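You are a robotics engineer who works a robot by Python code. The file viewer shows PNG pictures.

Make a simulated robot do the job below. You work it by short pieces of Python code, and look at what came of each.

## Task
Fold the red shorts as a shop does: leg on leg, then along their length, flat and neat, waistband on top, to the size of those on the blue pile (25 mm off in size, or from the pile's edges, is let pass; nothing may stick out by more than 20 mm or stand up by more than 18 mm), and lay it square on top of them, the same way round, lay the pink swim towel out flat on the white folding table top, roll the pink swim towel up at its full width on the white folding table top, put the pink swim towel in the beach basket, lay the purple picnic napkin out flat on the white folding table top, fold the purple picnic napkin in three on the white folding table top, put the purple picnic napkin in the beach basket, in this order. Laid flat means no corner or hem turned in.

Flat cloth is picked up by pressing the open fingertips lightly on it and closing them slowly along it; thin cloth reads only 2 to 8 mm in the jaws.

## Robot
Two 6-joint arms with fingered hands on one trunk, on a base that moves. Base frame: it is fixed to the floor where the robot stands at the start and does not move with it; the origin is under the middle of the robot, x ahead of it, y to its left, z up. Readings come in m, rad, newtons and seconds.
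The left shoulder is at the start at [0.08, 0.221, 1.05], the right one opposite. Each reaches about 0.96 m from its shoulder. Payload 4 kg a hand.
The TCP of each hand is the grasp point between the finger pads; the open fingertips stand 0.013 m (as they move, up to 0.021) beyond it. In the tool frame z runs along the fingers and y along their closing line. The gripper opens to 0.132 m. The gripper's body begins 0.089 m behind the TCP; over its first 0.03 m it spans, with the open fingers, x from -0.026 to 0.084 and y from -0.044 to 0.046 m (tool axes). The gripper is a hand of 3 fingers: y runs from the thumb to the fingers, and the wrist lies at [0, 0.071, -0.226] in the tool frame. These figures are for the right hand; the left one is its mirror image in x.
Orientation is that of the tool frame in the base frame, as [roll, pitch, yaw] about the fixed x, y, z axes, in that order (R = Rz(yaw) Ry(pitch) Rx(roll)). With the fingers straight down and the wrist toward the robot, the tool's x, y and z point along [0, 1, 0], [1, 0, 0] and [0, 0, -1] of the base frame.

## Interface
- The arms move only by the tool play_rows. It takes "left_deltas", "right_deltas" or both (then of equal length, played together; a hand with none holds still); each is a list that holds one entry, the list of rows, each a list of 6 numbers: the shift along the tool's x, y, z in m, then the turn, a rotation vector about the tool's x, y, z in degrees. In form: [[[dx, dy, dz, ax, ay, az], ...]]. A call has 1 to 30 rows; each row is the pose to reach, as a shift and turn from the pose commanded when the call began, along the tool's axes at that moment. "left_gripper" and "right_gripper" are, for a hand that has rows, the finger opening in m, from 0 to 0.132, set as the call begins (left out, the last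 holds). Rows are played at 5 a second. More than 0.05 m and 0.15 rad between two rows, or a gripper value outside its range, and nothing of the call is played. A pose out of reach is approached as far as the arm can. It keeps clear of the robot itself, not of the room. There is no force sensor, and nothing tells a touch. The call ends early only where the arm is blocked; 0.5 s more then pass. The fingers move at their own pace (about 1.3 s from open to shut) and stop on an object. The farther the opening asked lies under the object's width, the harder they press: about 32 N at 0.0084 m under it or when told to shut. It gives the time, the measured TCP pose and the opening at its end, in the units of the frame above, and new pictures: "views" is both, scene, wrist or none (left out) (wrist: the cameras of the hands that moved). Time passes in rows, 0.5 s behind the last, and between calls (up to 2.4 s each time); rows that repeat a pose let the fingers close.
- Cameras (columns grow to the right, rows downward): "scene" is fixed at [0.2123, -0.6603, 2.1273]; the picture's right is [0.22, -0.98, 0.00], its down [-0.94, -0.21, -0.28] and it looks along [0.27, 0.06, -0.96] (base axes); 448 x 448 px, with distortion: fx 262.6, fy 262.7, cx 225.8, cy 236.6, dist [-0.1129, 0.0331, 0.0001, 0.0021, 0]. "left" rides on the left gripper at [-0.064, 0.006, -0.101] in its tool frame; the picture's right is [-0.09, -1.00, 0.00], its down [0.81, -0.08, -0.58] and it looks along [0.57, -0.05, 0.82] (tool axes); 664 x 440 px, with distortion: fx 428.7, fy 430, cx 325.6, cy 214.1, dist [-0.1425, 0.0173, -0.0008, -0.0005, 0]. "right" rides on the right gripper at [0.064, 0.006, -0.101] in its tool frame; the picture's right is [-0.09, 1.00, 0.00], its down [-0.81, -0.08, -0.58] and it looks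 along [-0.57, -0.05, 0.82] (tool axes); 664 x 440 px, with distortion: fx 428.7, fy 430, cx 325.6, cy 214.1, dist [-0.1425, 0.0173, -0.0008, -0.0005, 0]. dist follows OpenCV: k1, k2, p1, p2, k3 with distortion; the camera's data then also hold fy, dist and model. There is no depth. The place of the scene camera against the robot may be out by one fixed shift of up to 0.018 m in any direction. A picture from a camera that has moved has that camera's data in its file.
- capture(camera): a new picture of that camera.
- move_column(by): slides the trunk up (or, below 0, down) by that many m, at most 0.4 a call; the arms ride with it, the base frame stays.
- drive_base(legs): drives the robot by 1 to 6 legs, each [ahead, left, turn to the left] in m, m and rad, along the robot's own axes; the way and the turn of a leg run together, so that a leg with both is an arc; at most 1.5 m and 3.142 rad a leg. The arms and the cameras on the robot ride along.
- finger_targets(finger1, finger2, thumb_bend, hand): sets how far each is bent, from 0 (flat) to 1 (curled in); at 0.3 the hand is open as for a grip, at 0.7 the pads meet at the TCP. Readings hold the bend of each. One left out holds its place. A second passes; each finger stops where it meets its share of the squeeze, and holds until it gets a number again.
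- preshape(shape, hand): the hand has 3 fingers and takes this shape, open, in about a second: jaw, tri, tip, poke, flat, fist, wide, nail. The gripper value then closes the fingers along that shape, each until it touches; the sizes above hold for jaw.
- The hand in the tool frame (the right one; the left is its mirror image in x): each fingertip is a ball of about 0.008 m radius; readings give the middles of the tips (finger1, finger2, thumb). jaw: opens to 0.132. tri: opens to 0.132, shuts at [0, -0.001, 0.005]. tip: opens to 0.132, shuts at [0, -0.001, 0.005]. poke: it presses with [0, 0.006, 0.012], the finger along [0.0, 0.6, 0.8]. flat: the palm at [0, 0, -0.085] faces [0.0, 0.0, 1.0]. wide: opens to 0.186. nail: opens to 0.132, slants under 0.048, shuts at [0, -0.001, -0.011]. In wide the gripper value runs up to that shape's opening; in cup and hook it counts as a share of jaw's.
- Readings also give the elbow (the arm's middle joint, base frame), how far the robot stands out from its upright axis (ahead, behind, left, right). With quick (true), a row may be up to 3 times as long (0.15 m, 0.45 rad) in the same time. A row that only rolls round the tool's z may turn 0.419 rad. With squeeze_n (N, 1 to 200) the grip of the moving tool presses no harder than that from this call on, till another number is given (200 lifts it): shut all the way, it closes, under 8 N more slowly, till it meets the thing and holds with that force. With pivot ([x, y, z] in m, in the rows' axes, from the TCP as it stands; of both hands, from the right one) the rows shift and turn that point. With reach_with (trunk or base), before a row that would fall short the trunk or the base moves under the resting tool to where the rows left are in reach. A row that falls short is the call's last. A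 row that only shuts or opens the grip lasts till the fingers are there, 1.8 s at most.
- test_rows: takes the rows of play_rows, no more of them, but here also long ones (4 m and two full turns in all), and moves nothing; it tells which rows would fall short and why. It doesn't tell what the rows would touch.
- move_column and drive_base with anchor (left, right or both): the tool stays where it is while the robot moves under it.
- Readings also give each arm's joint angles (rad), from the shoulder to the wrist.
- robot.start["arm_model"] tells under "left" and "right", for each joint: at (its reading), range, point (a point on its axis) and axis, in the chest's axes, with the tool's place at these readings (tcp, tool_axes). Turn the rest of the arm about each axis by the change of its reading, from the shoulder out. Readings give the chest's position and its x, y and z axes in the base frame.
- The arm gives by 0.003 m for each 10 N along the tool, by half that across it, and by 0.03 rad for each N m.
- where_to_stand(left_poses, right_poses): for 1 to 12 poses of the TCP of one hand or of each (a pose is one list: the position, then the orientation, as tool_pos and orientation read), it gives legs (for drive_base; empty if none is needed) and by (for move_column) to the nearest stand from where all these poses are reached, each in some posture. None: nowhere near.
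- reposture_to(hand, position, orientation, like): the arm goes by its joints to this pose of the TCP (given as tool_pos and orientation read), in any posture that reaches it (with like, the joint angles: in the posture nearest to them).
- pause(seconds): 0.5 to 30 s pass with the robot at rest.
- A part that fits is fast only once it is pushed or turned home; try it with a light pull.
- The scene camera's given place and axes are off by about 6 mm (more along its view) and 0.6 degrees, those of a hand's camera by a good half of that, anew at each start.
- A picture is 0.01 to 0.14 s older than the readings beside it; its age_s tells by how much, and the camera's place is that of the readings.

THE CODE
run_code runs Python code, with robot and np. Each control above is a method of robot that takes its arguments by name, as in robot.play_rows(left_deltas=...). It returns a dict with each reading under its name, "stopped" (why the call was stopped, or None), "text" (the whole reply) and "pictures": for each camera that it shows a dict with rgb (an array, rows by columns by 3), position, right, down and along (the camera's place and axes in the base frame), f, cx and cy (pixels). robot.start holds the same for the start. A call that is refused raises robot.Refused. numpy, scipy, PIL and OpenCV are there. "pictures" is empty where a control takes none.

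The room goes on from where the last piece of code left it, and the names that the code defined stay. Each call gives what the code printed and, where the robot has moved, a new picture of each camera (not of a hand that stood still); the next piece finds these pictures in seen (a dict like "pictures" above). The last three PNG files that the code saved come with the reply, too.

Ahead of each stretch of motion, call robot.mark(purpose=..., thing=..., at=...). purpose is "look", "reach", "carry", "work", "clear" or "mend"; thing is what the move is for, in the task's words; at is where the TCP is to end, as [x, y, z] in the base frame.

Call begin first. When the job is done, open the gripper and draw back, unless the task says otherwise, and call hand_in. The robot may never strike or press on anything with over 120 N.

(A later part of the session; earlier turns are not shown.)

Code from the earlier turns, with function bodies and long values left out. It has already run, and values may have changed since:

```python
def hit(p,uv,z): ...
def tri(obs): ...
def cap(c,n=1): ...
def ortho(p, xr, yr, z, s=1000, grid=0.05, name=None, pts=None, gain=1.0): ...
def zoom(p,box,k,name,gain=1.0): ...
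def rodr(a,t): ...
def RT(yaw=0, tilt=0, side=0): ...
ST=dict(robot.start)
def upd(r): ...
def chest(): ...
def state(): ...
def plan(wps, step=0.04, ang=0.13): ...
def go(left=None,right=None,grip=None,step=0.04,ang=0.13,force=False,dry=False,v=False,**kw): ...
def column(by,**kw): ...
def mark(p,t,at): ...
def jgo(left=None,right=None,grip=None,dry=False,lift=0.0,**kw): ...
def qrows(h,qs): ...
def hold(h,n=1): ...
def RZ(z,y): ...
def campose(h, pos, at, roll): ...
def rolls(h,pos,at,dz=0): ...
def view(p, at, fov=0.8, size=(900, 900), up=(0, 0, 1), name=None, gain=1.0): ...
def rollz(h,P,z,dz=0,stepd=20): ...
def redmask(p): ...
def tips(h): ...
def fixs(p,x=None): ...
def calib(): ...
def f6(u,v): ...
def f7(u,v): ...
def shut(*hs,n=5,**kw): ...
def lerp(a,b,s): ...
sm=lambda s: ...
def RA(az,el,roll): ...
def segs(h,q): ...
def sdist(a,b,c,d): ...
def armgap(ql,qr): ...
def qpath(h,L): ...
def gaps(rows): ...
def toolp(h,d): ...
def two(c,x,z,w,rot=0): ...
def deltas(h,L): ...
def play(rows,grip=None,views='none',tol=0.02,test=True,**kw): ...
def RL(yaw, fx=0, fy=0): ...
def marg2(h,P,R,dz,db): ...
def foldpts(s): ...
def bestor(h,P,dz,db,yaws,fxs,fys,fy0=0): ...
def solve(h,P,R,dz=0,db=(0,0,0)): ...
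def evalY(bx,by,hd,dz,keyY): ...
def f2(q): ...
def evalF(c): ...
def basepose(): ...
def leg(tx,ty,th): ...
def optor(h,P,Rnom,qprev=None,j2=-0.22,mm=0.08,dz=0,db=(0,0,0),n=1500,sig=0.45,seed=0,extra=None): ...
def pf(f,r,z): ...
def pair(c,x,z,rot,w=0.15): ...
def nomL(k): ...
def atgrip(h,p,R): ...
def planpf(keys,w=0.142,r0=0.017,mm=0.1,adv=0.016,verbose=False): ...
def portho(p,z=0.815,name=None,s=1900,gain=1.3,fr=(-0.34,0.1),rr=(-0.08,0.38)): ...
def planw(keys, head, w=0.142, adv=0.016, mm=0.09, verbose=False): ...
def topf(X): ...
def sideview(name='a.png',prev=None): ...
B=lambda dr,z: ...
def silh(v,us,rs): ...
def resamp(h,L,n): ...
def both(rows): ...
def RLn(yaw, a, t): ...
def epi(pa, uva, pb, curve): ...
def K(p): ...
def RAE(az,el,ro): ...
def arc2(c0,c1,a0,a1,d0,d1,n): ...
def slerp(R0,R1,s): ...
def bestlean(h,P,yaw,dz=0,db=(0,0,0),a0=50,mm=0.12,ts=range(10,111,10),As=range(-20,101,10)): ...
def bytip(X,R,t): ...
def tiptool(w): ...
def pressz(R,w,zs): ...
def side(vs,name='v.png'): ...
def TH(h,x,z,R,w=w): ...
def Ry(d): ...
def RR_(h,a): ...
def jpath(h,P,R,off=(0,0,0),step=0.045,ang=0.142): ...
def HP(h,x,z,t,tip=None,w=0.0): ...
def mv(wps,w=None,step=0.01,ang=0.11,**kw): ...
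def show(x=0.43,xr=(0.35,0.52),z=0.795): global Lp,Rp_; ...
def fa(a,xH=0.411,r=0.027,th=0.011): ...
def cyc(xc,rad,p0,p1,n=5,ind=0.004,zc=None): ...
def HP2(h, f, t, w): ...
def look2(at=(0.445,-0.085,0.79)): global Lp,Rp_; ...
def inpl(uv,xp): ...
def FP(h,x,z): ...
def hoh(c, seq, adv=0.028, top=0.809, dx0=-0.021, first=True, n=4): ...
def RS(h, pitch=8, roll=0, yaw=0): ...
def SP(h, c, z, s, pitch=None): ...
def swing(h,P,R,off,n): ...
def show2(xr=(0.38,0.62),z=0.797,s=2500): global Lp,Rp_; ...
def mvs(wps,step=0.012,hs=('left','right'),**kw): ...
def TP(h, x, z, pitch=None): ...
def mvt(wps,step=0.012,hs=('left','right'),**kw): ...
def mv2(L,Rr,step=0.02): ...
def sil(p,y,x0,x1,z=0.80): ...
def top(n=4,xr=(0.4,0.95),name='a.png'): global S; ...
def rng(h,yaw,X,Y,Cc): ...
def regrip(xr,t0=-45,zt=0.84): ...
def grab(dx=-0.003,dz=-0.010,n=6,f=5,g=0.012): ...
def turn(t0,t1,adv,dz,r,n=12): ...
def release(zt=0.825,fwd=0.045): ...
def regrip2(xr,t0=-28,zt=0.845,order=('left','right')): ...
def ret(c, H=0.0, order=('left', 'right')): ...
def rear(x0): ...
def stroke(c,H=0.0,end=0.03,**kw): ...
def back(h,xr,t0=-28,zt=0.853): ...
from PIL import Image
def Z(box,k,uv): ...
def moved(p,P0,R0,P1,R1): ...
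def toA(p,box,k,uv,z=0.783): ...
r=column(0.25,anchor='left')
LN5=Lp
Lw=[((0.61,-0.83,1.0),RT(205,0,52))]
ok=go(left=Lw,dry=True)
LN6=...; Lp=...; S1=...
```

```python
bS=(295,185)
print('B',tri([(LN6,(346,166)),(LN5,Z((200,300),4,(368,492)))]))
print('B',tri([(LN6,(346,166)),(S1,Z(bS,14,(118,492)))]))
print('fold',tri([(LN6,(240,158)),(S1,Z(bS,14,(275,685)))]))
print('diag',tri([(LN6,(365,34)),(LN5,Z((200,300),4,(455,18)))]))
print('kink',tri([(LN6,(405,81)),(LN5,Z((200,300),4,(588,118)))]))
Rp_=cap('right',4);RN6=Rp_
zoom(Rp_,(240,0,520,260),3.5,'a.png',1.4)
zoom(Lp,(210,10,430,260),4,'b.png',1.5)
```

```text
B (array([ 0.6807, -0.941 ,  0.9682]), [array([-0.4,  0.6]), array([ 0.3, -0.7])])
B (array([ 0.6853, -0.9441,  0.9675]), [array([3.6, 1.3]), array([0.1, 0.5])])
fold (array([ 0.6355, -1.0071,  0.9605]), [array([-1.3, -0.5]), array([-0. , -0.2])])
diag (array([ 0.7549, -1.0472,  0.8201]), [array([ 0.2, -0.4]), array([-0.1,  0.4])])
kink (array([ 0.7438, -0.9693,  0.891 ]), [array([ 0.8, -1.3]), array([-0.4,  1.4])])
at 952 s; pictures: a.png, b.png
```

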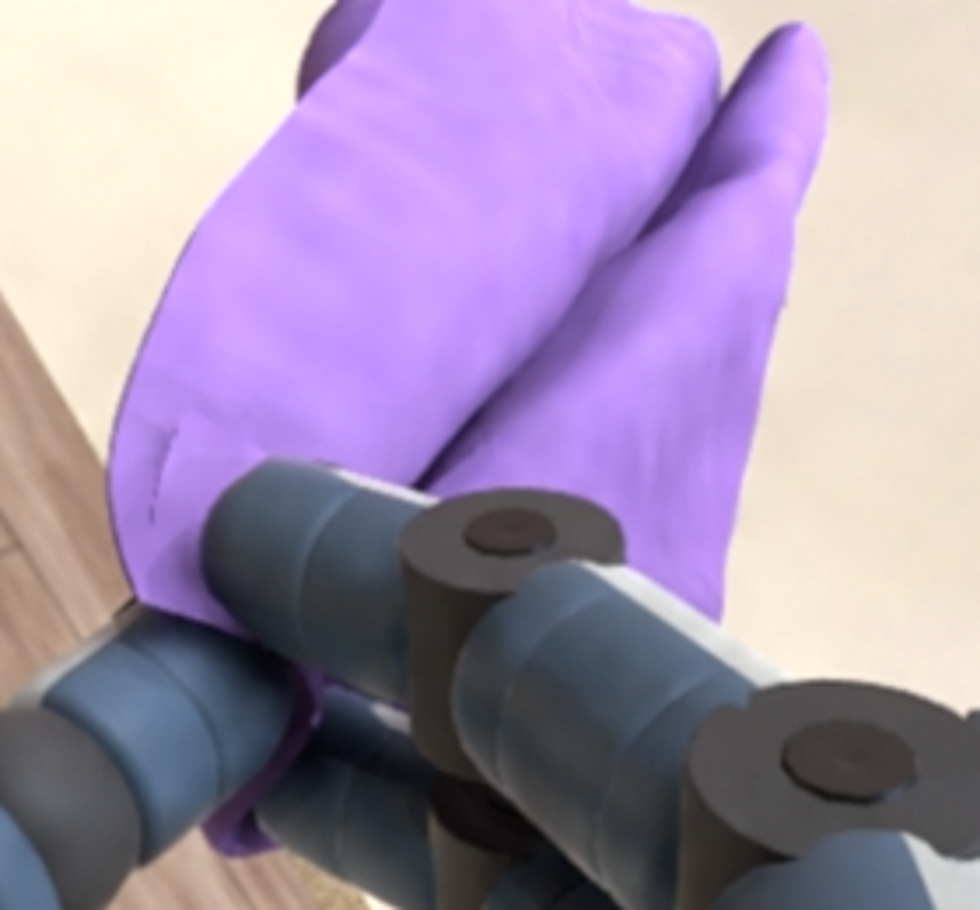

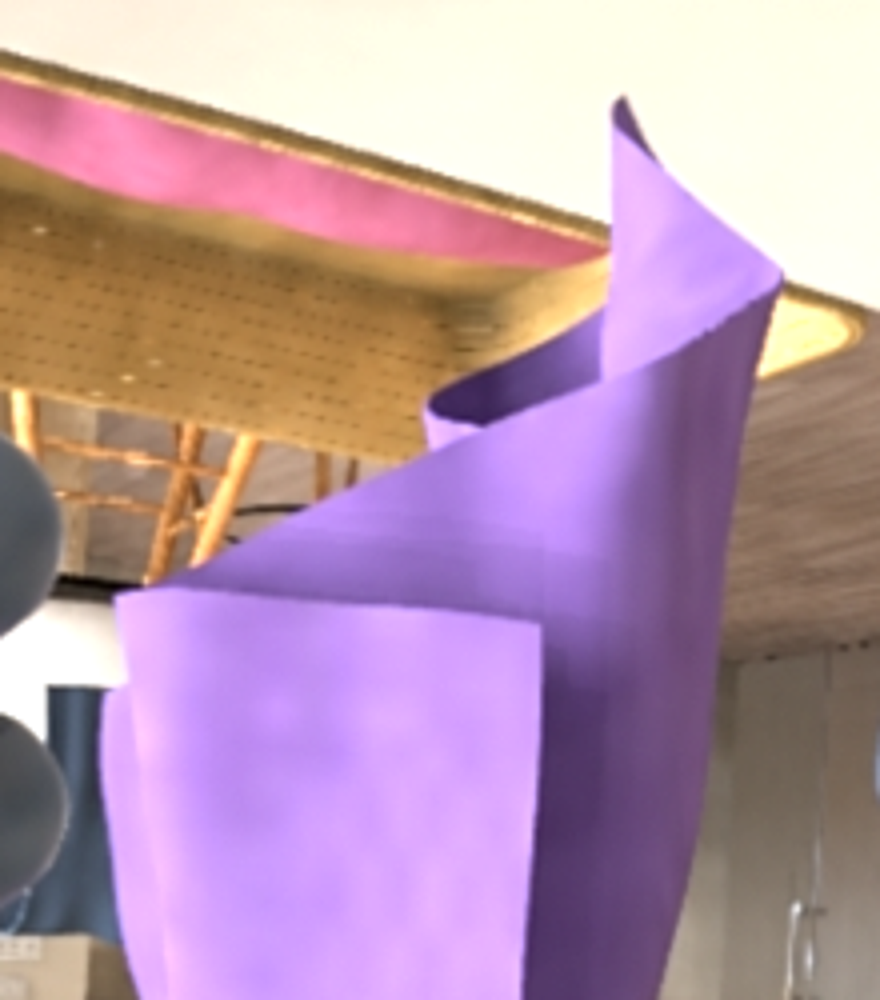

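```python
res=[]
for xr in (0.54,0.58,0.62,0.68):
  for yr in (-1.08,-1.03,-0.98,-0.93):
    for tl in (-15,-28):
      yrs=[yw for yw in range(156,215,3) if solve('right',(xr,yr,1.27),RT(yw,tl))[1]>0.04 and solve('right',(xr,yr,1.27),RT(yw,tl))[0][6]<0]
      if not yrs: continue
      yw=max(yrs);d=yw-156
      Bp=np.array([xr,yr,1.27])+rodr([0,0,1],np.radians(d))@np.array([0.003,0.086,-0.30])
      best=None
      for th in (60,):
        for mis in range(0,60,3):
            q,m=solve('left',Bp,RT(144+d+mis,0,th))
            q2,m2=solve('left',Bp-0.05*RT(144+d+mis,0,th)[:,2],RT(144+d+mis,0,th))
            if m>0.08 and q[6]<0 and m2>0.05 and q2[6]<0: best=(mis,th,q.round(2));break
      res.append((xr,yr,tl,yw,Bp.round(3),best))
for r_ in res: print(r_)
```

```text
(0.54, -0.98, -15, 177, array([ 0.512, -0.899,  0.97 ]), (33, 60, array([-0.14, -0.46,  0.  ,  1.98,  0.75, -0.48, -2.76])))
(0.54, -0.98, -28, 165, array([ 0.53 , -0.895,  0.97 ]), (45, 60, array([-0.11, -0.42,  0.  ,  1.95,  0.77, -0.51, -2.78])))
(0.54, -0.93, -15, 186, array([ 0.5  , -0.854,  0.97 ]), (36, 60, array([-0.09, -0.58,  0.  ,  2.04,  0.55, -0.33, -2.53])))
(0.54, -0.93, -28, 180, array([ 0.508, -0.85 ,  0.97 ]), (42, 60, array([-0.06, -0.56,  0.  ,  2.03,  0.59, -0.36, -2.58])))
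(0.58, -1.08, -15, 165, array([ 0.57 , -0.995,  0.97 ]), (27, 60, array([-0.28, -0.13,  0.  ,  1.71,  0.86, -0.65, -2.89])))
(0.58, -1.03, -15, 171, array([ 0.561, -0.946,  0.97 ]), (30, 60, array([-0.2 , -0.25,  0.  ,  1.82,  0.79, -0.58, -2.81])))
(0.58, -1.03, -28, 165, array([ 0.57 , -0.945,  0.97 ]), (36, 60, array([-0.19, -0.23,  0.  ,  1.8 ,  0.8 , -0.59, -2.82])))
(0.58, -0.98, -15, 180, array([ 0.548, -0.9  ,  0.97 ]), (27, 60, array([-0.1 , -0.35,  0.  ,  1.9 ,  0.82, -0.57, -2.84])))
(0.58, -0.98, -28, 180, array([ 0.548, -0.9  ,  0.97 ]), (27, 60, array([-0.1 , -0.35,  0.  ,  1.9 ,  0.82, -0.57, -2.84])))
(0.58, -0.93, -15, 186, array([ 0.54 , -0.854,  0.97 ]), (33, 60, array([-0.03, -0.46,  0.  ,  1.97,  0.68, -0.44, -2.68])))
(0.58, -0.93, -28, 192, array([ 0.532, -0.859,  0.97 ]), (27, 60, array([-0.05, -0.48,  0.  ,  1.99,  0.65, -0.42, -2.65])))
(0.62, -1.08, -15, 165, array([ 0.61 , -0.995,  0.97 ]), (30, 60, array([-0.27, -0.05,  0.  ,  1.63,  0.82, -0.61, -2.84])))
(0.62, -1.08, -28, 171, array([ 0.601, -0.996,  0.97 ]), (21, 60, array([-0.26, -0.05,  0.  ,  1.63,  0.88, -0.66, -2.91])))
(0.62, -1.03, -15, 174, array([ 0.596, -0.947,  0.97 ]), (24, 60, array([-0.17, -0.13,  0.  ,  1.72,  0.87, -0.66, -2.9 ])))
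(0.62, -1.03, -28, 177, array([ 0.592, -0.949,  0.97 ]), (21, 60, array([-0.17, -0.14,  0.  ,  1.73,  0.86, -0.65, -2.9 ])))
(0.62, -0.98, -15, 180, array([ 0.588, -0.9  ,  0.97 ]), (27, 60, array([-0.08, -0.24,  0.  ,  1.81,  0.81, -0.59, -2.83])))
(0.62, -0.98, -28, 183, array([ 0.584, -0.902,  0.97 ]), (24, 60, array([-0.09, -0.25,  0.  ,  1.82,  0.8 , -0.59, -2.82])))
(0.62, -0.93, -15, 186, array([ 0.58 , -0.854,  0.97 ]), (27, 60, array([ 0.03, -0.31,  0.  ,  1.87,  0.84, -0.59, -2.86])))
(0.62, -0.93, -28, 189, array([ 0.576, -0.856,  0.97 ]), (24, 60, array([ 0.03, -0.32,  0.  ,  1.88,  0.83, -0.59, -2.86])))
(0.68, -1.08, -15, 168, array([ 0.665, -0.995,  0.97 ]), (27, 60, array([-0.24,  0.1 ,  0.  ,  1.46,  0.88, -0.63, -2.91])))
(0.68, -1.08, -28, 171, array([ 0.661, -0.996,  0.97 ]), (24, 60, array([-0.24,  0.09,  0.  ,  1.48,  0.87, -0.62, -2.9 ])))
(0.68, -1.03, -15, 174, array([ 0.656, -0.947,  0.97 ]), (27, 60, array([-0.16,  0.  ,  0.  ,  1.58,  0.84, -0.62, -2.86])))
(0.68, -1.03, -28, 177, array([ 0.652, -0.949,  0.97 ]), (24, 60, array([-0.16, -0.01,  0.  ,  1.59,  0.83, -0.62, -2.85])))
(0.68, -0.98, -15, 180, array([ 0.648, -0.9  ,  0.97 ]), (24, 60, array([-0.05, -0.06,  0.  ,  1.64,  0.88, -0.66, -2.92])))
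(0.68, -0.98, -28, 183, array([ 0.644, -0.902,  0.97 ]), (21, 60, array([-0.06, -0.07,  0.  ,  1.65,  0.87, -0.66, -2.91])))
(0.68, -0.93, -15, 186, array([ 0.64 , -0.854,  0.97 ]), (24, 60, array([ 0.05, -0.13,  0.  ,  1.71,  0.87, -0.66, -2.91])))
(0.68, -0.93, -28, 189, array([ 0.636, -0.856,  0.97 ]), (21, 60, array([ 0.04, -0.14,  0.  ,  1.72,  0.87, -0.65, -2.9 ])))
at 952 s; pictures: none, as the robot has not moved
```

```python
mark('reach','purple picnic napkin',(0.655,-0.935,0.985))
Rl=RT(191,0,55)
Lw=[((0.642,-0.85,1.03),Rl)];Rw=[((0.68,-1.005,1.27),RT(176,-18))]
ok=go(left=Lw,right=Rw,step=0.01,ang=0.05,dry=True)
if ok:
    go(left=Lw,right=Rw,step=0.01,ang=0.05,grip={'left':0.05})
    upd(robot.pause(seconds=1.0))
    state()
    Lp=cap('left',1);LN7=Lp
    S1=fixs(cap('scene',4))
    zoom(S1,(275,185,355,255),12,'b.png',1.3)
    zoom(Lp,(0,0,664,440),1.6,'a.png',1.3)
```

```text
chk left n 8 margin 0.19 elbowz 1.11 jump 0.04 qend [ 0.07 -0.06  0.    1.86  0.74 -0.93 -2.81]  []
chk right n 8 margin 0.07 elbowz 1.18 jump 0.04 qend [-0.39  0.47  0.    2.19 -0.39 -1.69 -2.93]  []
left [ 0.6421 -0.851   1.0291] err [ 0.0001 -0.001  -0.0009] rot err 0.5 w 0.0508 q [ 0.06 -0.06  0.    1.86  0.73 -0.93 -2.81]
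right [ 0.6822 -1.0049  1.2704] err [0.0022 0.0001 0.0004] rot err 0.2 w 0.0002 q [-0.39  0.46  0.    2.2  -0.39 -1.68 -2.92]
base [0.1037, -0.9331, -0.0] chest [0.1025, -0.9266, 1.498] t 955.9
at 956 s; pictures: scene, right, left, b.png, a.png
```

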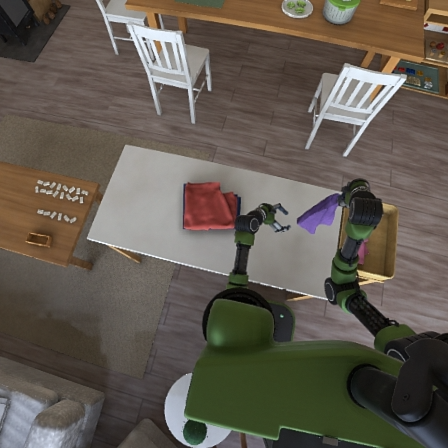

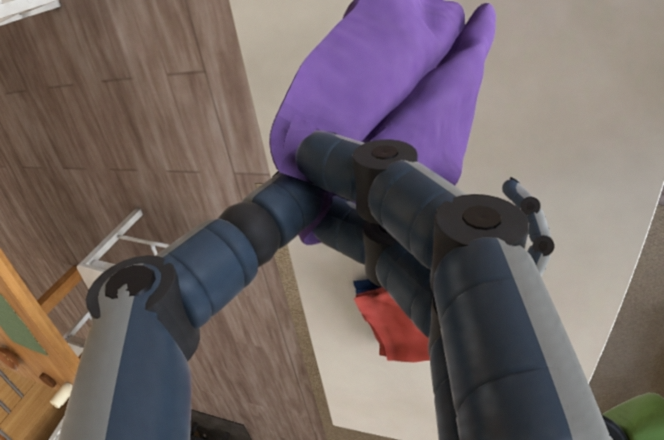

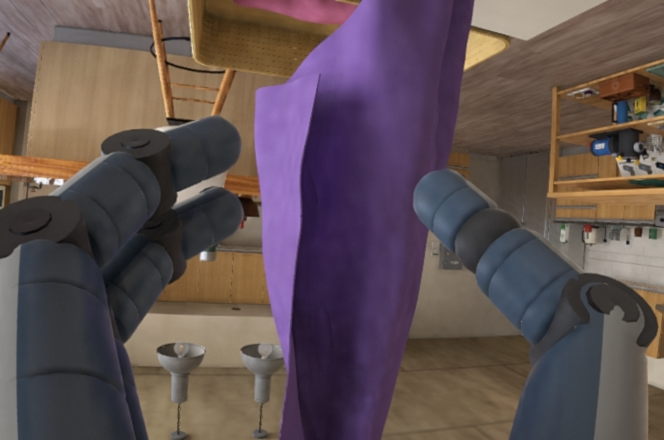

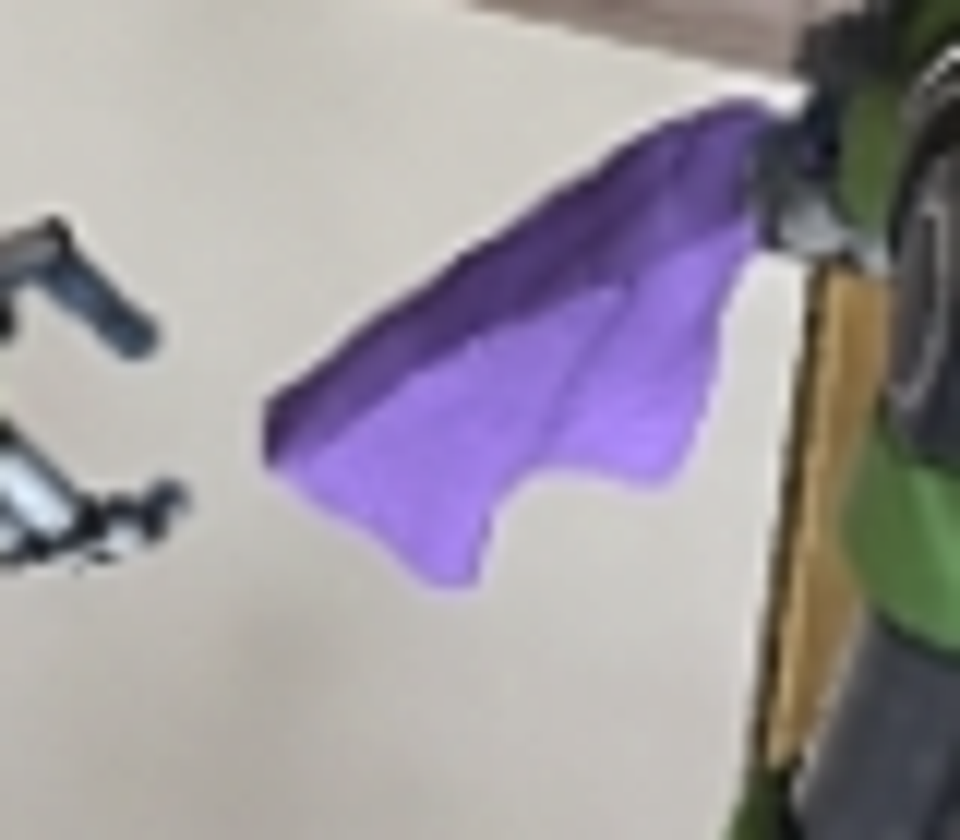

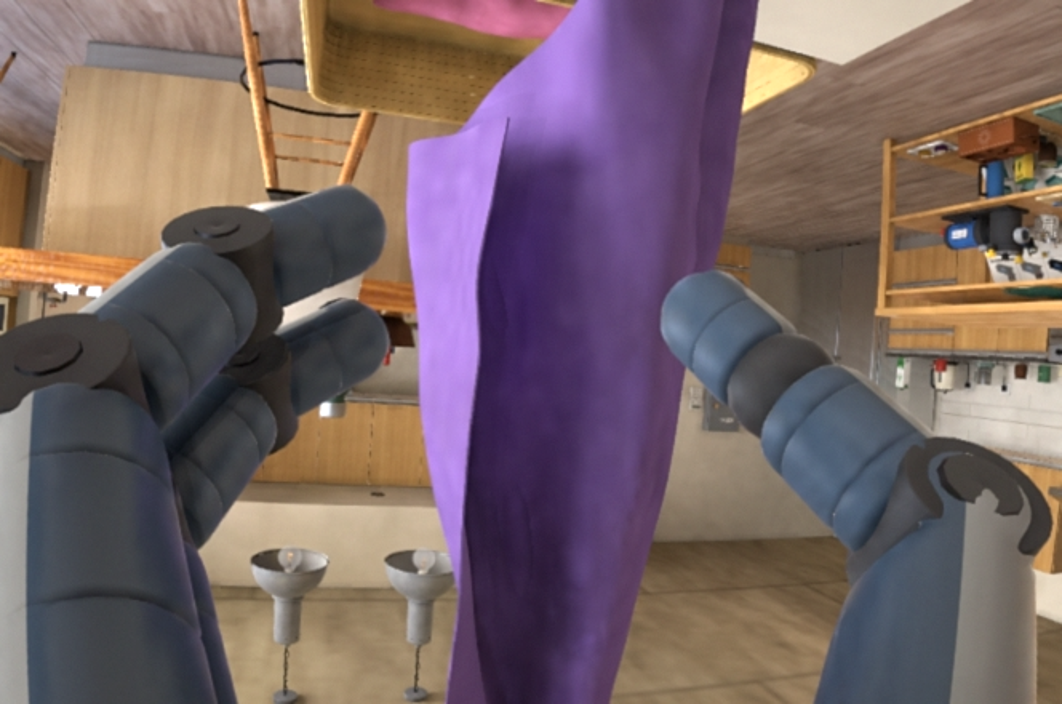

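```python
bS=(275,185)
print('B',tri([(LN7,(318,73.5)),(S1,Z(bS,12,(272,468)))]))
print('B z', hit(LN7,[(318,73.5)],0.968))
print('fold',tri([(LN7,(256,89)),(S1,Z(bS,12,(465,590)))]))
ims=[cap('left',1) for i in range(5)]
side([np.array(Image.fromarray(p['rgb']).crop((240,40,380,200)).resize((280,320))) for p in ims],'v.png')
```

```text
B (array([ 0.6547, -0.9175,  0.9742]), [array([8.5, 4.4]), array([-0.2,  0.9])])
B z [[ 0.6536 -0.9313  0.968 ]]
fold (array([ 0.6312, -1.0033,  0.9595]), [array([2. , 1.1]), array([-0.1,  0.3])])
at 956 s; pictures: v.png
```

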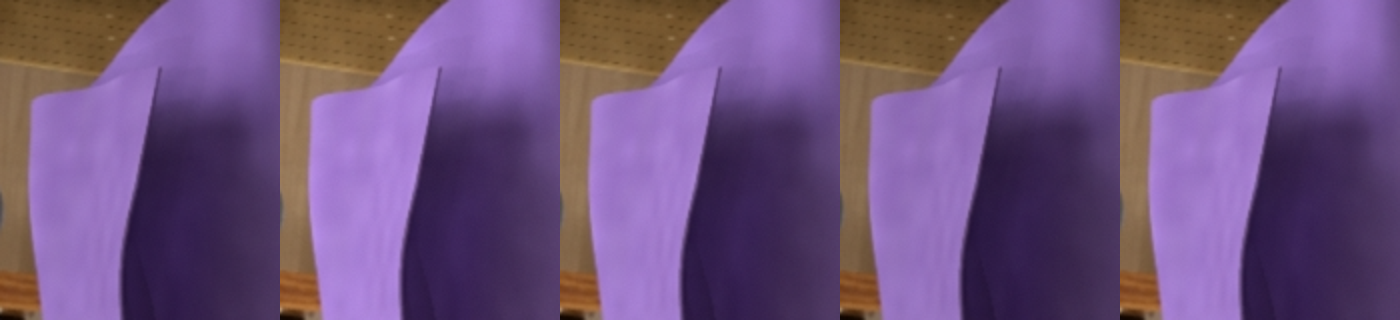

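```python
Rl=RT(189,0,55)
Lw=[((0.647,-0.90,1.0),Rl)]
ok=go(left=Lw,step=0.02,dry=True)
if ok:
    go(left=Lw,step=0.02)
    state()
    Lp=cap('left',1);LN8=Lp
    zoom(Lp,(0,0,664,440),1.6,'a.png',1.3)
```

```text
chk left n 3 margin 0.19 elbowz 1.12 jump 0.04 qend [-0.06 -0.03  0.    1.75  0.71 -0.81 -2.8 ]  []
left [ 0.6477 -0.9025  0.9995] err [ 0.0007 -0.0025 -0.0005] rot err 0.4 w 0.0508 q [-0.06 -0.04  0.    1.74  0.71 -0.8  -2.8 ]
right [ 0.6823 -1.0048  1.2704] err [0.0023 0.0002 0.0004] rot err 0.2 w 0.0002 q [-0.39  0.46  0.    2.2  -0.39 -1.68 -2.92]
base [0.1037, -0.9331, -0.0] chest [0.1025, -0.9267, 1.498] t 957.4
at 957 s; pictures: scene, left, a.png
```

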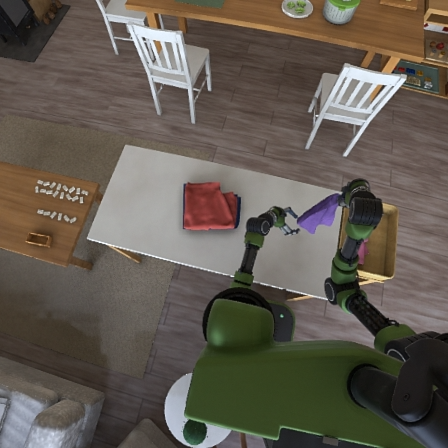

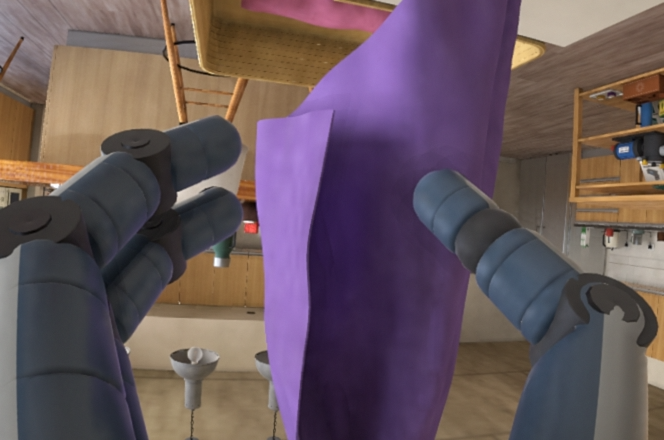

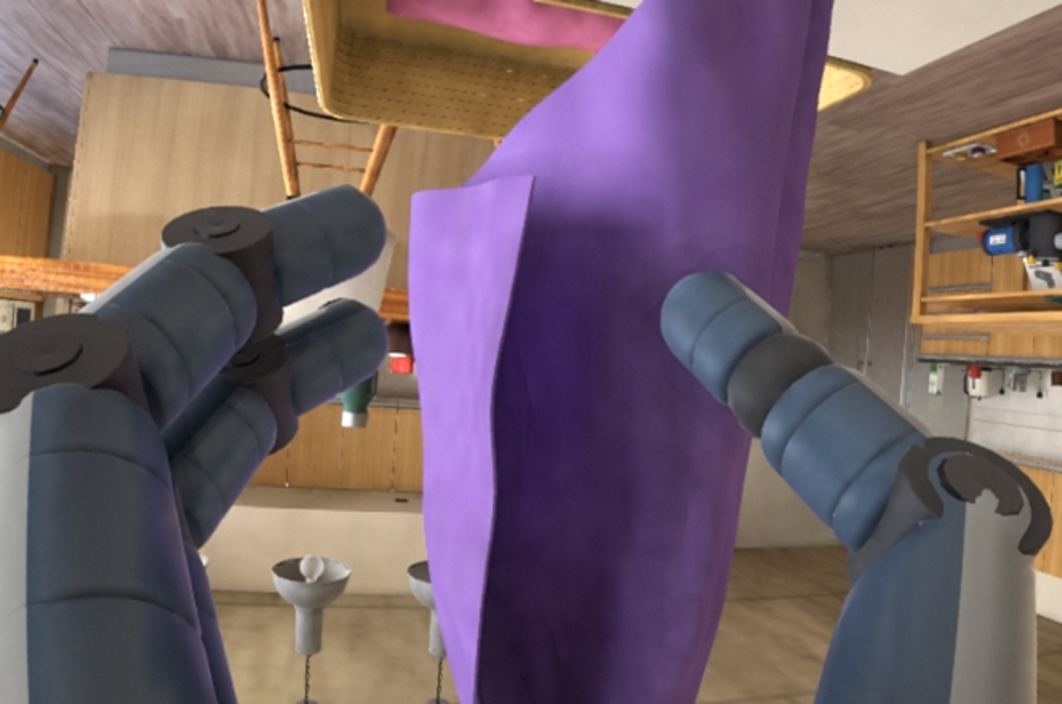

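```python
X,e=tri([(LN7,(318,73.5)),(LN8,(333,110))]);print(X,e)
print(hit(LN8,[(333,110)],0.968),hit(LN8,[(333,110)],0.972))
B_=X if abs(X[1]+0.924)<0.012 else np.array([0.653,-0.924,0.971])
h1=np.array([0.09,-0.27,0.96]);h2=np.array([-0.26,-0.96,-0.13])
Pt=B_+0.02*h1+0.02*h2-0.005*Rl[:,2];print(Pt)
go(left=[(Pt,Rl)],step=0.015,grip={'left':0.034})
state()
Lp=cap('left',1);LN9=Lp
zoom(Lp,(0,0,664,440),1.6,'a.png',1.3)
```

```text
[ 0.6522 -0.9239  0.9705] [array([ 0.3, -0. ]), array([-0.5, -0. ])]
[[ 0.6545 -0.9337  0.968 ]] [[ 0.6512 -0.9181  0.972 ]]
[ 0.6482 -0.9444  0.99  ]
left [ 0.6488 -0.9461  0.9897] err [ 0.0006 -0.0017 -0.0003] rot err 0.4 w 0.0345 q [-0.18 -0.02  0.    1.7   0.62 -0.7  -2.7 ]
right [ 0.6823 -1.0049  1.2704] err [0.0023 0.0001 0.0004] rot err 0.2 w 0.0002 q [-0.39  0.46  0.    2.2  -0.39 -1.68 -2.92]
base [0.1037, -0.9331, -0.0] chest [0.1025, -0.9269, 1.498] t 958.8
at 959 s; pictures: scene, left, a.png
```

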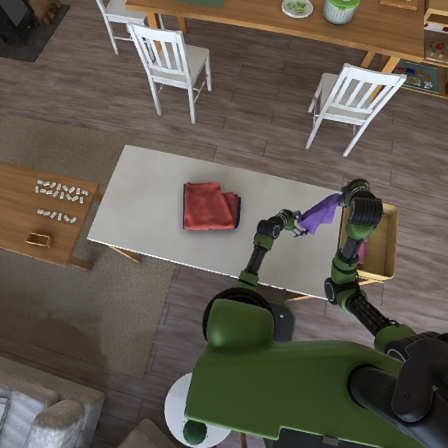

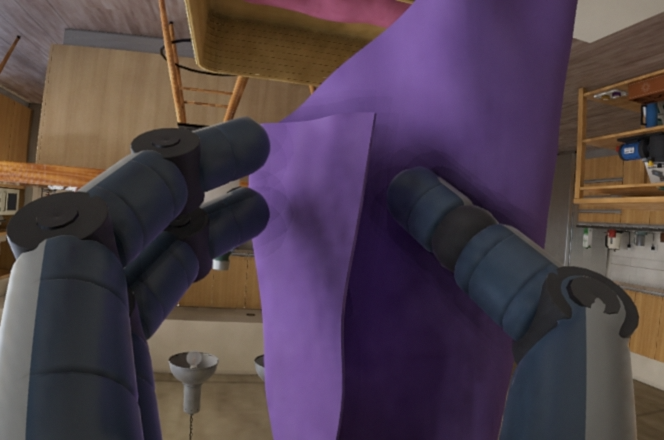

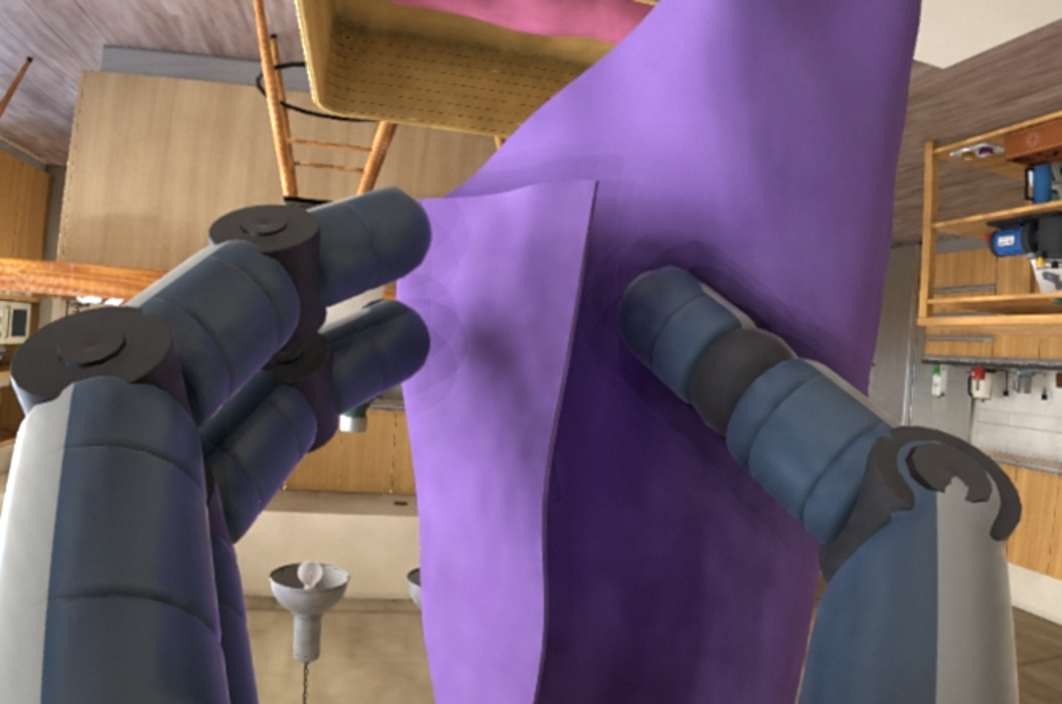

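```python
print(tri([(LN7,(318,73.5)),(LN8,(333,110)),(LN9,(374.5,112))]))
mark('work','purple picnic napkin',Pt)
shut('left',n=4,squeeze_n=14)
state()
Lp=cap('left',2)
zoom(Lp,(150,50,520,330),3,'a.png',1.6)
```

```text
(array([ 0.6494, -0.9087,  0.9749]), [array([ 1.3, -2. ]), array([0.6, 1.6]), array([-3.7,  1.7])])
left w 0.0 [[-0.012, 0.0039, 0.0073], [0.0126, 0.0029, 0.006], [-0.0006, -0.0071, 0.0046]]
left [ 0.6486 -0.9461  0.9895] err [ 0.0004 -0.0017 -0.0005] rot err 0.4 w 0.0 q [-0.18 -0.02  0.    1.7   0.62 -0.7  -2.7 ]
right [ 0.6822 -1.0049  1.2704] err [0.0022 0.0001 0.0004] rot err 0.2 w 0.0002 q [-0.39  0.46  0.    2.2  -0.39 -1.68 -2.92]
base [0.1037, -0.9331, -0.0] chest [0.1025, -0.9268, 1.498] t 962.1
at 963 s; pictures: scene, left, a.png
```

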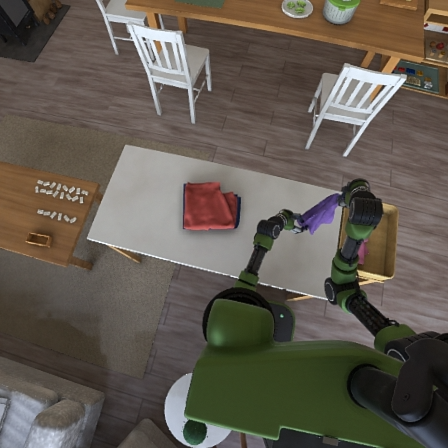

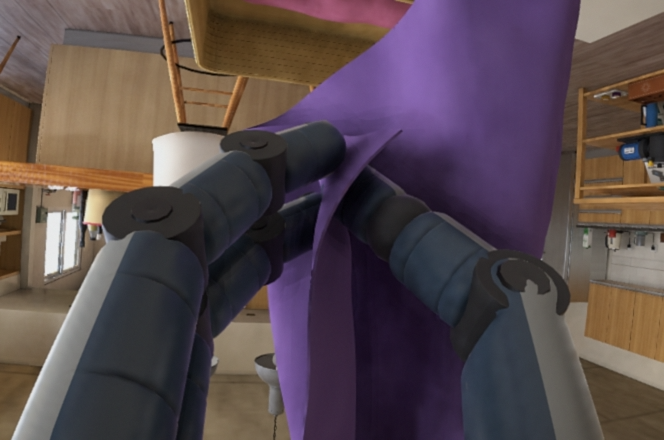

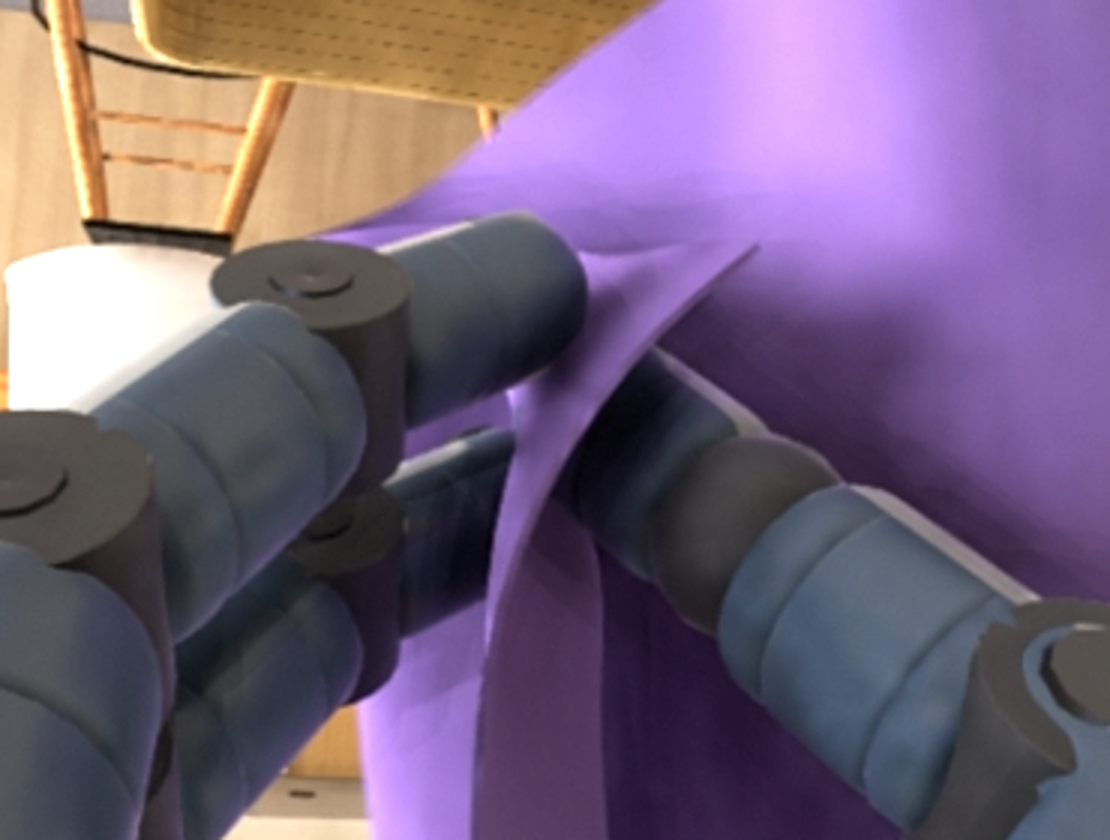

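```python
mark('work','purple picnic napkin',(0.78,-0.925,1.16))
Lw=[((0.66,-0.875,1.06),RT(190,-4,36)),((0.71,-0.82,1.13),RT(191,-10,12)),((0.78,-0.79,1.16),RT(190,-18,-10))]
Rw=[((0.695,-1.02,1.27),RT(174,-18)),((0.725,-1.04,1.245),RT(173,-18)),((0.78,-1.06,1.16),RT(173,-18,0))]
ok=go(left=Lw,right=Rw,step=0.02,ang=0.09,dry=True)
rows=plan({'left':Lw,'right':Rw},0.02,0.09);print([round(np.linalg.norm(a[0]-b_[0]),3) for a,b_ in zip(rows['left'],rows['right'])]);print(gaps(rows).round(2))
```

```text
chk left n 17 margin 0.17 elbowz 1.12 jump 0.10 qend [-0.3   0.46  0.    1.76 -0.55 -1.33 -2.83]  []
chk right n 17 margin 0.07 elbowz 1.17 jump 0.05 qend [-0.22  0.42  0.    1.84 -0.3  -1.28 -2.86]  []
[np.float64(0.279), np.float64(0.271), np.float64(0.265), np.float64(0.26), np.float64(0.258), np.float64(0.252), np.float64(0.248), np.float64(0.246), np.float64(0.245), np.float64(0.246), np.float64(0.249), np.float64(0.248), np.float64(0.249), np.float64(0.252), np.float64(0.256), np.float64(0.262), np.float64(0.27)]
[0.17 0.17 0.16 0.16 0.16 0.16 0.15 0.15 0.15 0.15 0.14 0.12 0.11 0.1  0.1  0.09 0.08]
at 963 s; pictures: none, as the robot has not moved
```

```python
Lw[-1]=((0.78,-0.79,1.16),RT(190,-18,-5))
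go(left=Lw,right=Rw,step=0.02,ang=0.09)
state();print(ST['left_fingertips'],ST['right_fingertips'])
Lp=cap('left',2);Rp_=cap('right',2)
S1=fixs(cap('scene',4))
view(S1,(0.78,-0.925,1.0),0.4,up=(1,0,0),name='a.png',gain=1.3)
```

```text
left [ 0.781  -0.7911  1.1584] err [ 0.001  -0.0011 -0.0016] rot err 0.5 w 0.0 q [-0.27  0.43  0.    1.79 -0.46 -1.31 -2.82]
right [ 0.7815 -1.0601  1.1608] err [ 0.0015 -0.0001  0.0008] rot err 0.2 w 0.0002 q [-0.22  0.41  0.    1.84 -0.3  -1.27 -2.86]
base [0.1037, -0.9331, -0.0] chest [0.1022, -0.9279, 1.4979] t 970.0
[[-0.012, 0.0039, 0.0073], [0.0126, 0.0029, 0.006], [-0.0006, -0.0071, 0.0046]] [[0.0123, 0.0018, 0.0054], [-0.0123, 0.0032, 0.0061], [-0.0003, -0.0081, 0.0054]]
at 972 s; pictures: scene, right, left, a.png
```

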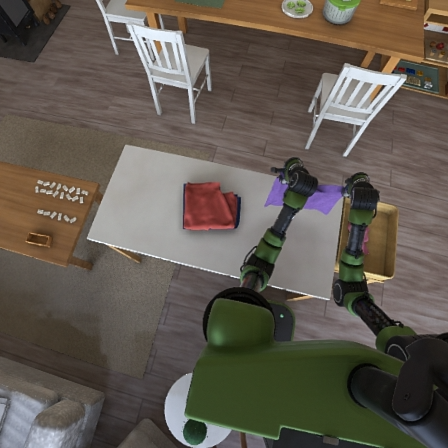

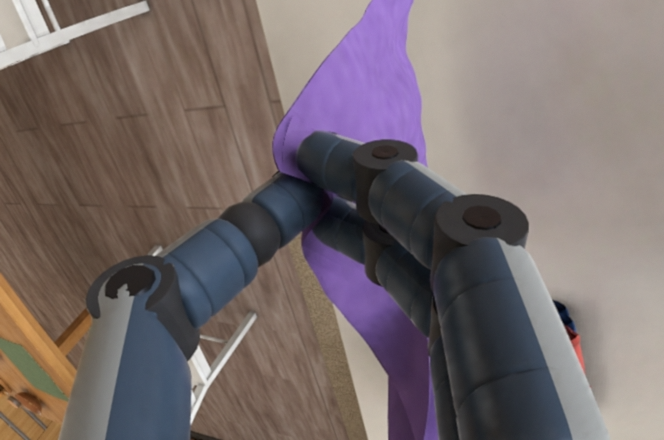

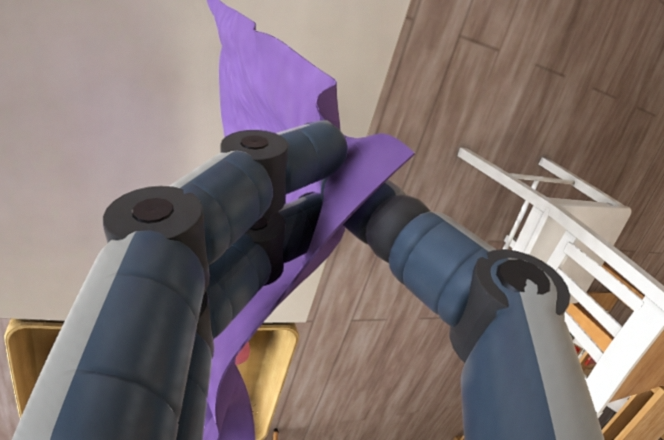

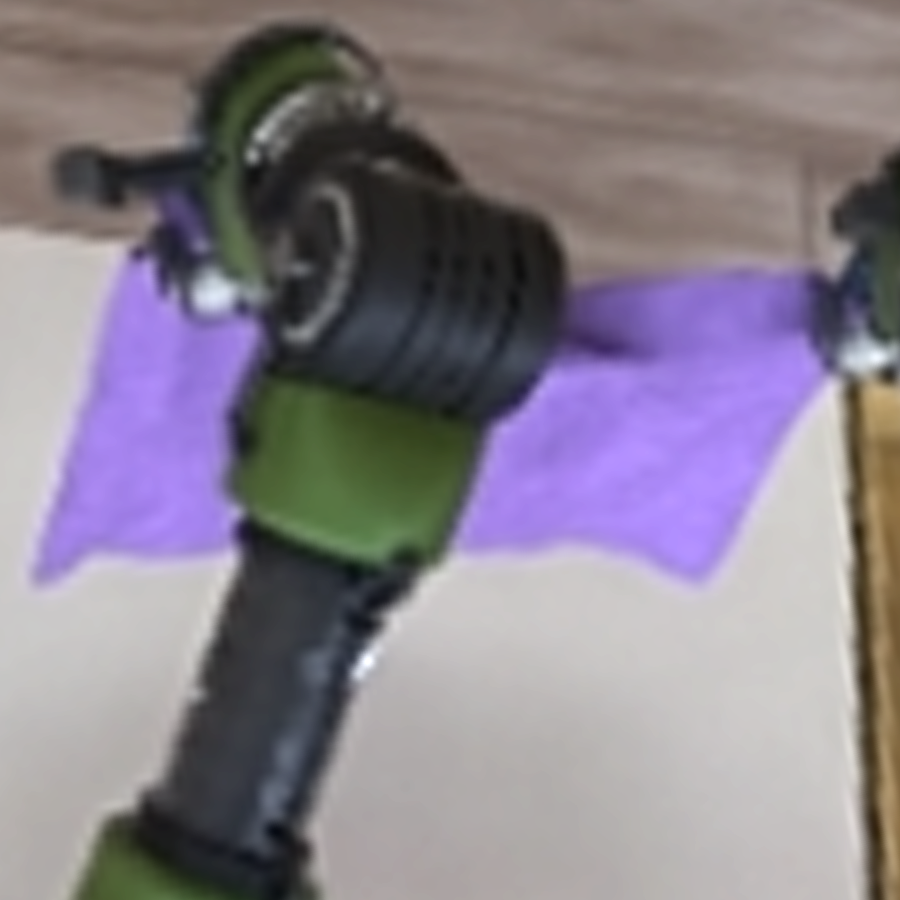

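```python
zoom(S1,(255,150,365,230),9,'a.png',1.3)
Sx=cap('scene',1)
for z in (0.83,0.85,0.87):
    print(z,hit(S1,[(264.5,206.5),(327,214)],z).round(3),hit(Lp,[(208,0)],z).round(3),hit(Rp_,[(395,0)],z).round(3))
print(tri([(S1,(264.5,206.5)),(Lp,(207,-2))]))
```

```text
0.83 [[ 0.771 -0.762  0.83 ]
 [ 0.808 -1.1    0.83 ]] [[ 0.77  -0.761  0.83 ]] [[ 0.823 -1.066  0.83 ]]
0.85 [[ 0.763 -0.76   0.85 ]
 [ 0.799 -1.093  0.85 ]] [[ 0.769 -0.76   0.85 ]] [[ 0.819 -1.068  0.85 ]]
0.87 [[ 0.754 -0.759  0.87 ]
 [ 0.79  -1.087  0.87 ]] [[ 0.767 -0.76   0.87 ]] [[ 0.815 -1.071  0.87 ]]
(array([ 0.7686, -0.7603,  0.8366]), [array([-0.2, -0.1]), array([-0.2,  0.9])])
at 972 s; pictures: a.png
```

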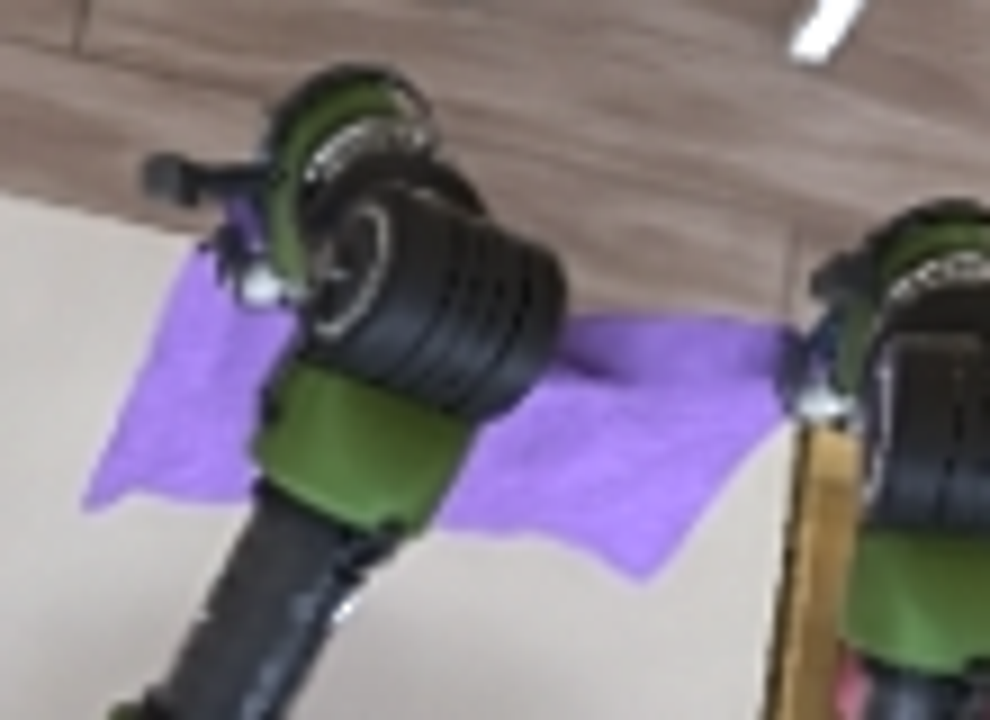

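```python
yc=-0.925;hd=0.1415
def lay_wps(path):
    Lw=[((x_,yc+hd,z_),RT(yl,tl,sl)) for x_,z_,yl,tl,sl,yr,tr in path]
    Rw=[((x_,yc-hd,z_),RT(yr,tr,0)) for x_,z_,yl,tl,sl,yr,tr in path]
    return Lw,Rw
path=[(0.825,1.10,188,-22,-4,174,-22),(0.76,1.07,188,-22,-4,174,-22),(0.65,0.99,187,-24,-3,175,-22),(0.55,0.90,186,-26,-2,176,-20),(0.49,0.835,185,-28,0,177,-18),(0.465,0.803,185,-30,0,177,-15)]
Lw,Rw=lay_wps(path)
for dz in (0,-0.06,-0.12):
    print(dz)
    for h,W in (('left',Lw),('right',Rw)):
        print(h,[round(float(solve(h,P,R,dz)[1]),2) for P,R in W],solve(h,*W[-1],dz)[0].round(2))
```

```text
0
left [0.23, 0.26, 0.45, 0.67, 0.66, 0.65] [-0.68 -0.5   0.    1.63 -1.55 -0.71 -1.28]
right [0.18, 0.22, 0.36, 0.64, 0.7, 0.69] [-0.51 -0.46  0.    1.73 -0.91 -0.58 -1.97]
-0.06
left [0.16, 0.18, 0.34, 0.49, 0.6, 0.57] [-0.68 -0.58  0.    1.86 -1.37 -0.73 -1.52]
right [0.13, 0.15, 0.26, 0.46, 0.56, 0.62] [-0.51 -0.52  0.    1.95 -0.75 -0.69 -2.17]
-0.12
left [0.1, 0.12, 0.23, 0.32, 0.41, 0.5] [-0.68 -0.63  0.    2.06 -1.21 -0.77 -1.74]
right [0.09, 0.1, 0.19, 0.31, 0.37, 0.43] [-0.51 -0.54  0.    2.14 -0.64 -0.82 -2.33]
at 972 s; pictures: none, as the robot has not moved
```

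```python
path=[(0.825,1.11,188,-22,-4,174,-22),(0.815,1.085,188,-22,-4,174,-22),(0.76,1.065,188,-22,-4,174,-22),(0.655,0.99,187,-24,-3,175,-22),(0.56,0.90,186,-24,-2,176,-20),(0.505,0.84,185,-25,0,177,-17)]
Lw,Rw=lay_wps(path)
mark('work','purple picnic napkin',(0.48,-0.925,0.80))
rows=plan({'left':Lw,'right':Rw},0.022,0.09);print(gaps(rows).round(2))
go(left=Lw,right=Rw,step=0.022,ang=0.09)
state()
Lp=cap('left',2);Rp_=cap('right',2)
S1=fixs(cap('scene',6))
def ntop(p,name,z=0.783,xr=(0.35,0.9),yr=(-1.2,-0.65),s=1700,gain=1.3,**kw): return ortho(p,xr,yr,z,s=s,name=name,gain=gain,**kw)
ntop(S1,'a.png')
```

```text
[0.11 0.11 0.12 0.12 0.12 0.12 0.12 0.12 0.12 0.12 0.12 0.13 0.13 0.13 0.13 0.13 0.13 0.13 0.14 0.14 0.14 0.14 0.15 0.15 0.16]
left [ 0.5053 -0.7835  0.8404] err [0.0003 0.     0.0004] rot err 0.4 w 0.0 q [-0.5  -0.45  0.    1.75 -1.18 -0.57 -1.75]
right [ 0.5077 -1.068   0.8395] err [ 0.0027 -0.0015 -0.0005] rot err 0.3 w 0.0002 q [-0.43 -0.41  0.    1.78 -0.79 -0.58 -2.17]
base [0.1037, -0.9331, -0.0] chest [0.0998, -0.9283, 1.4976] t 978.8
at 979 s; pictures: scene, right, left, a.png
```

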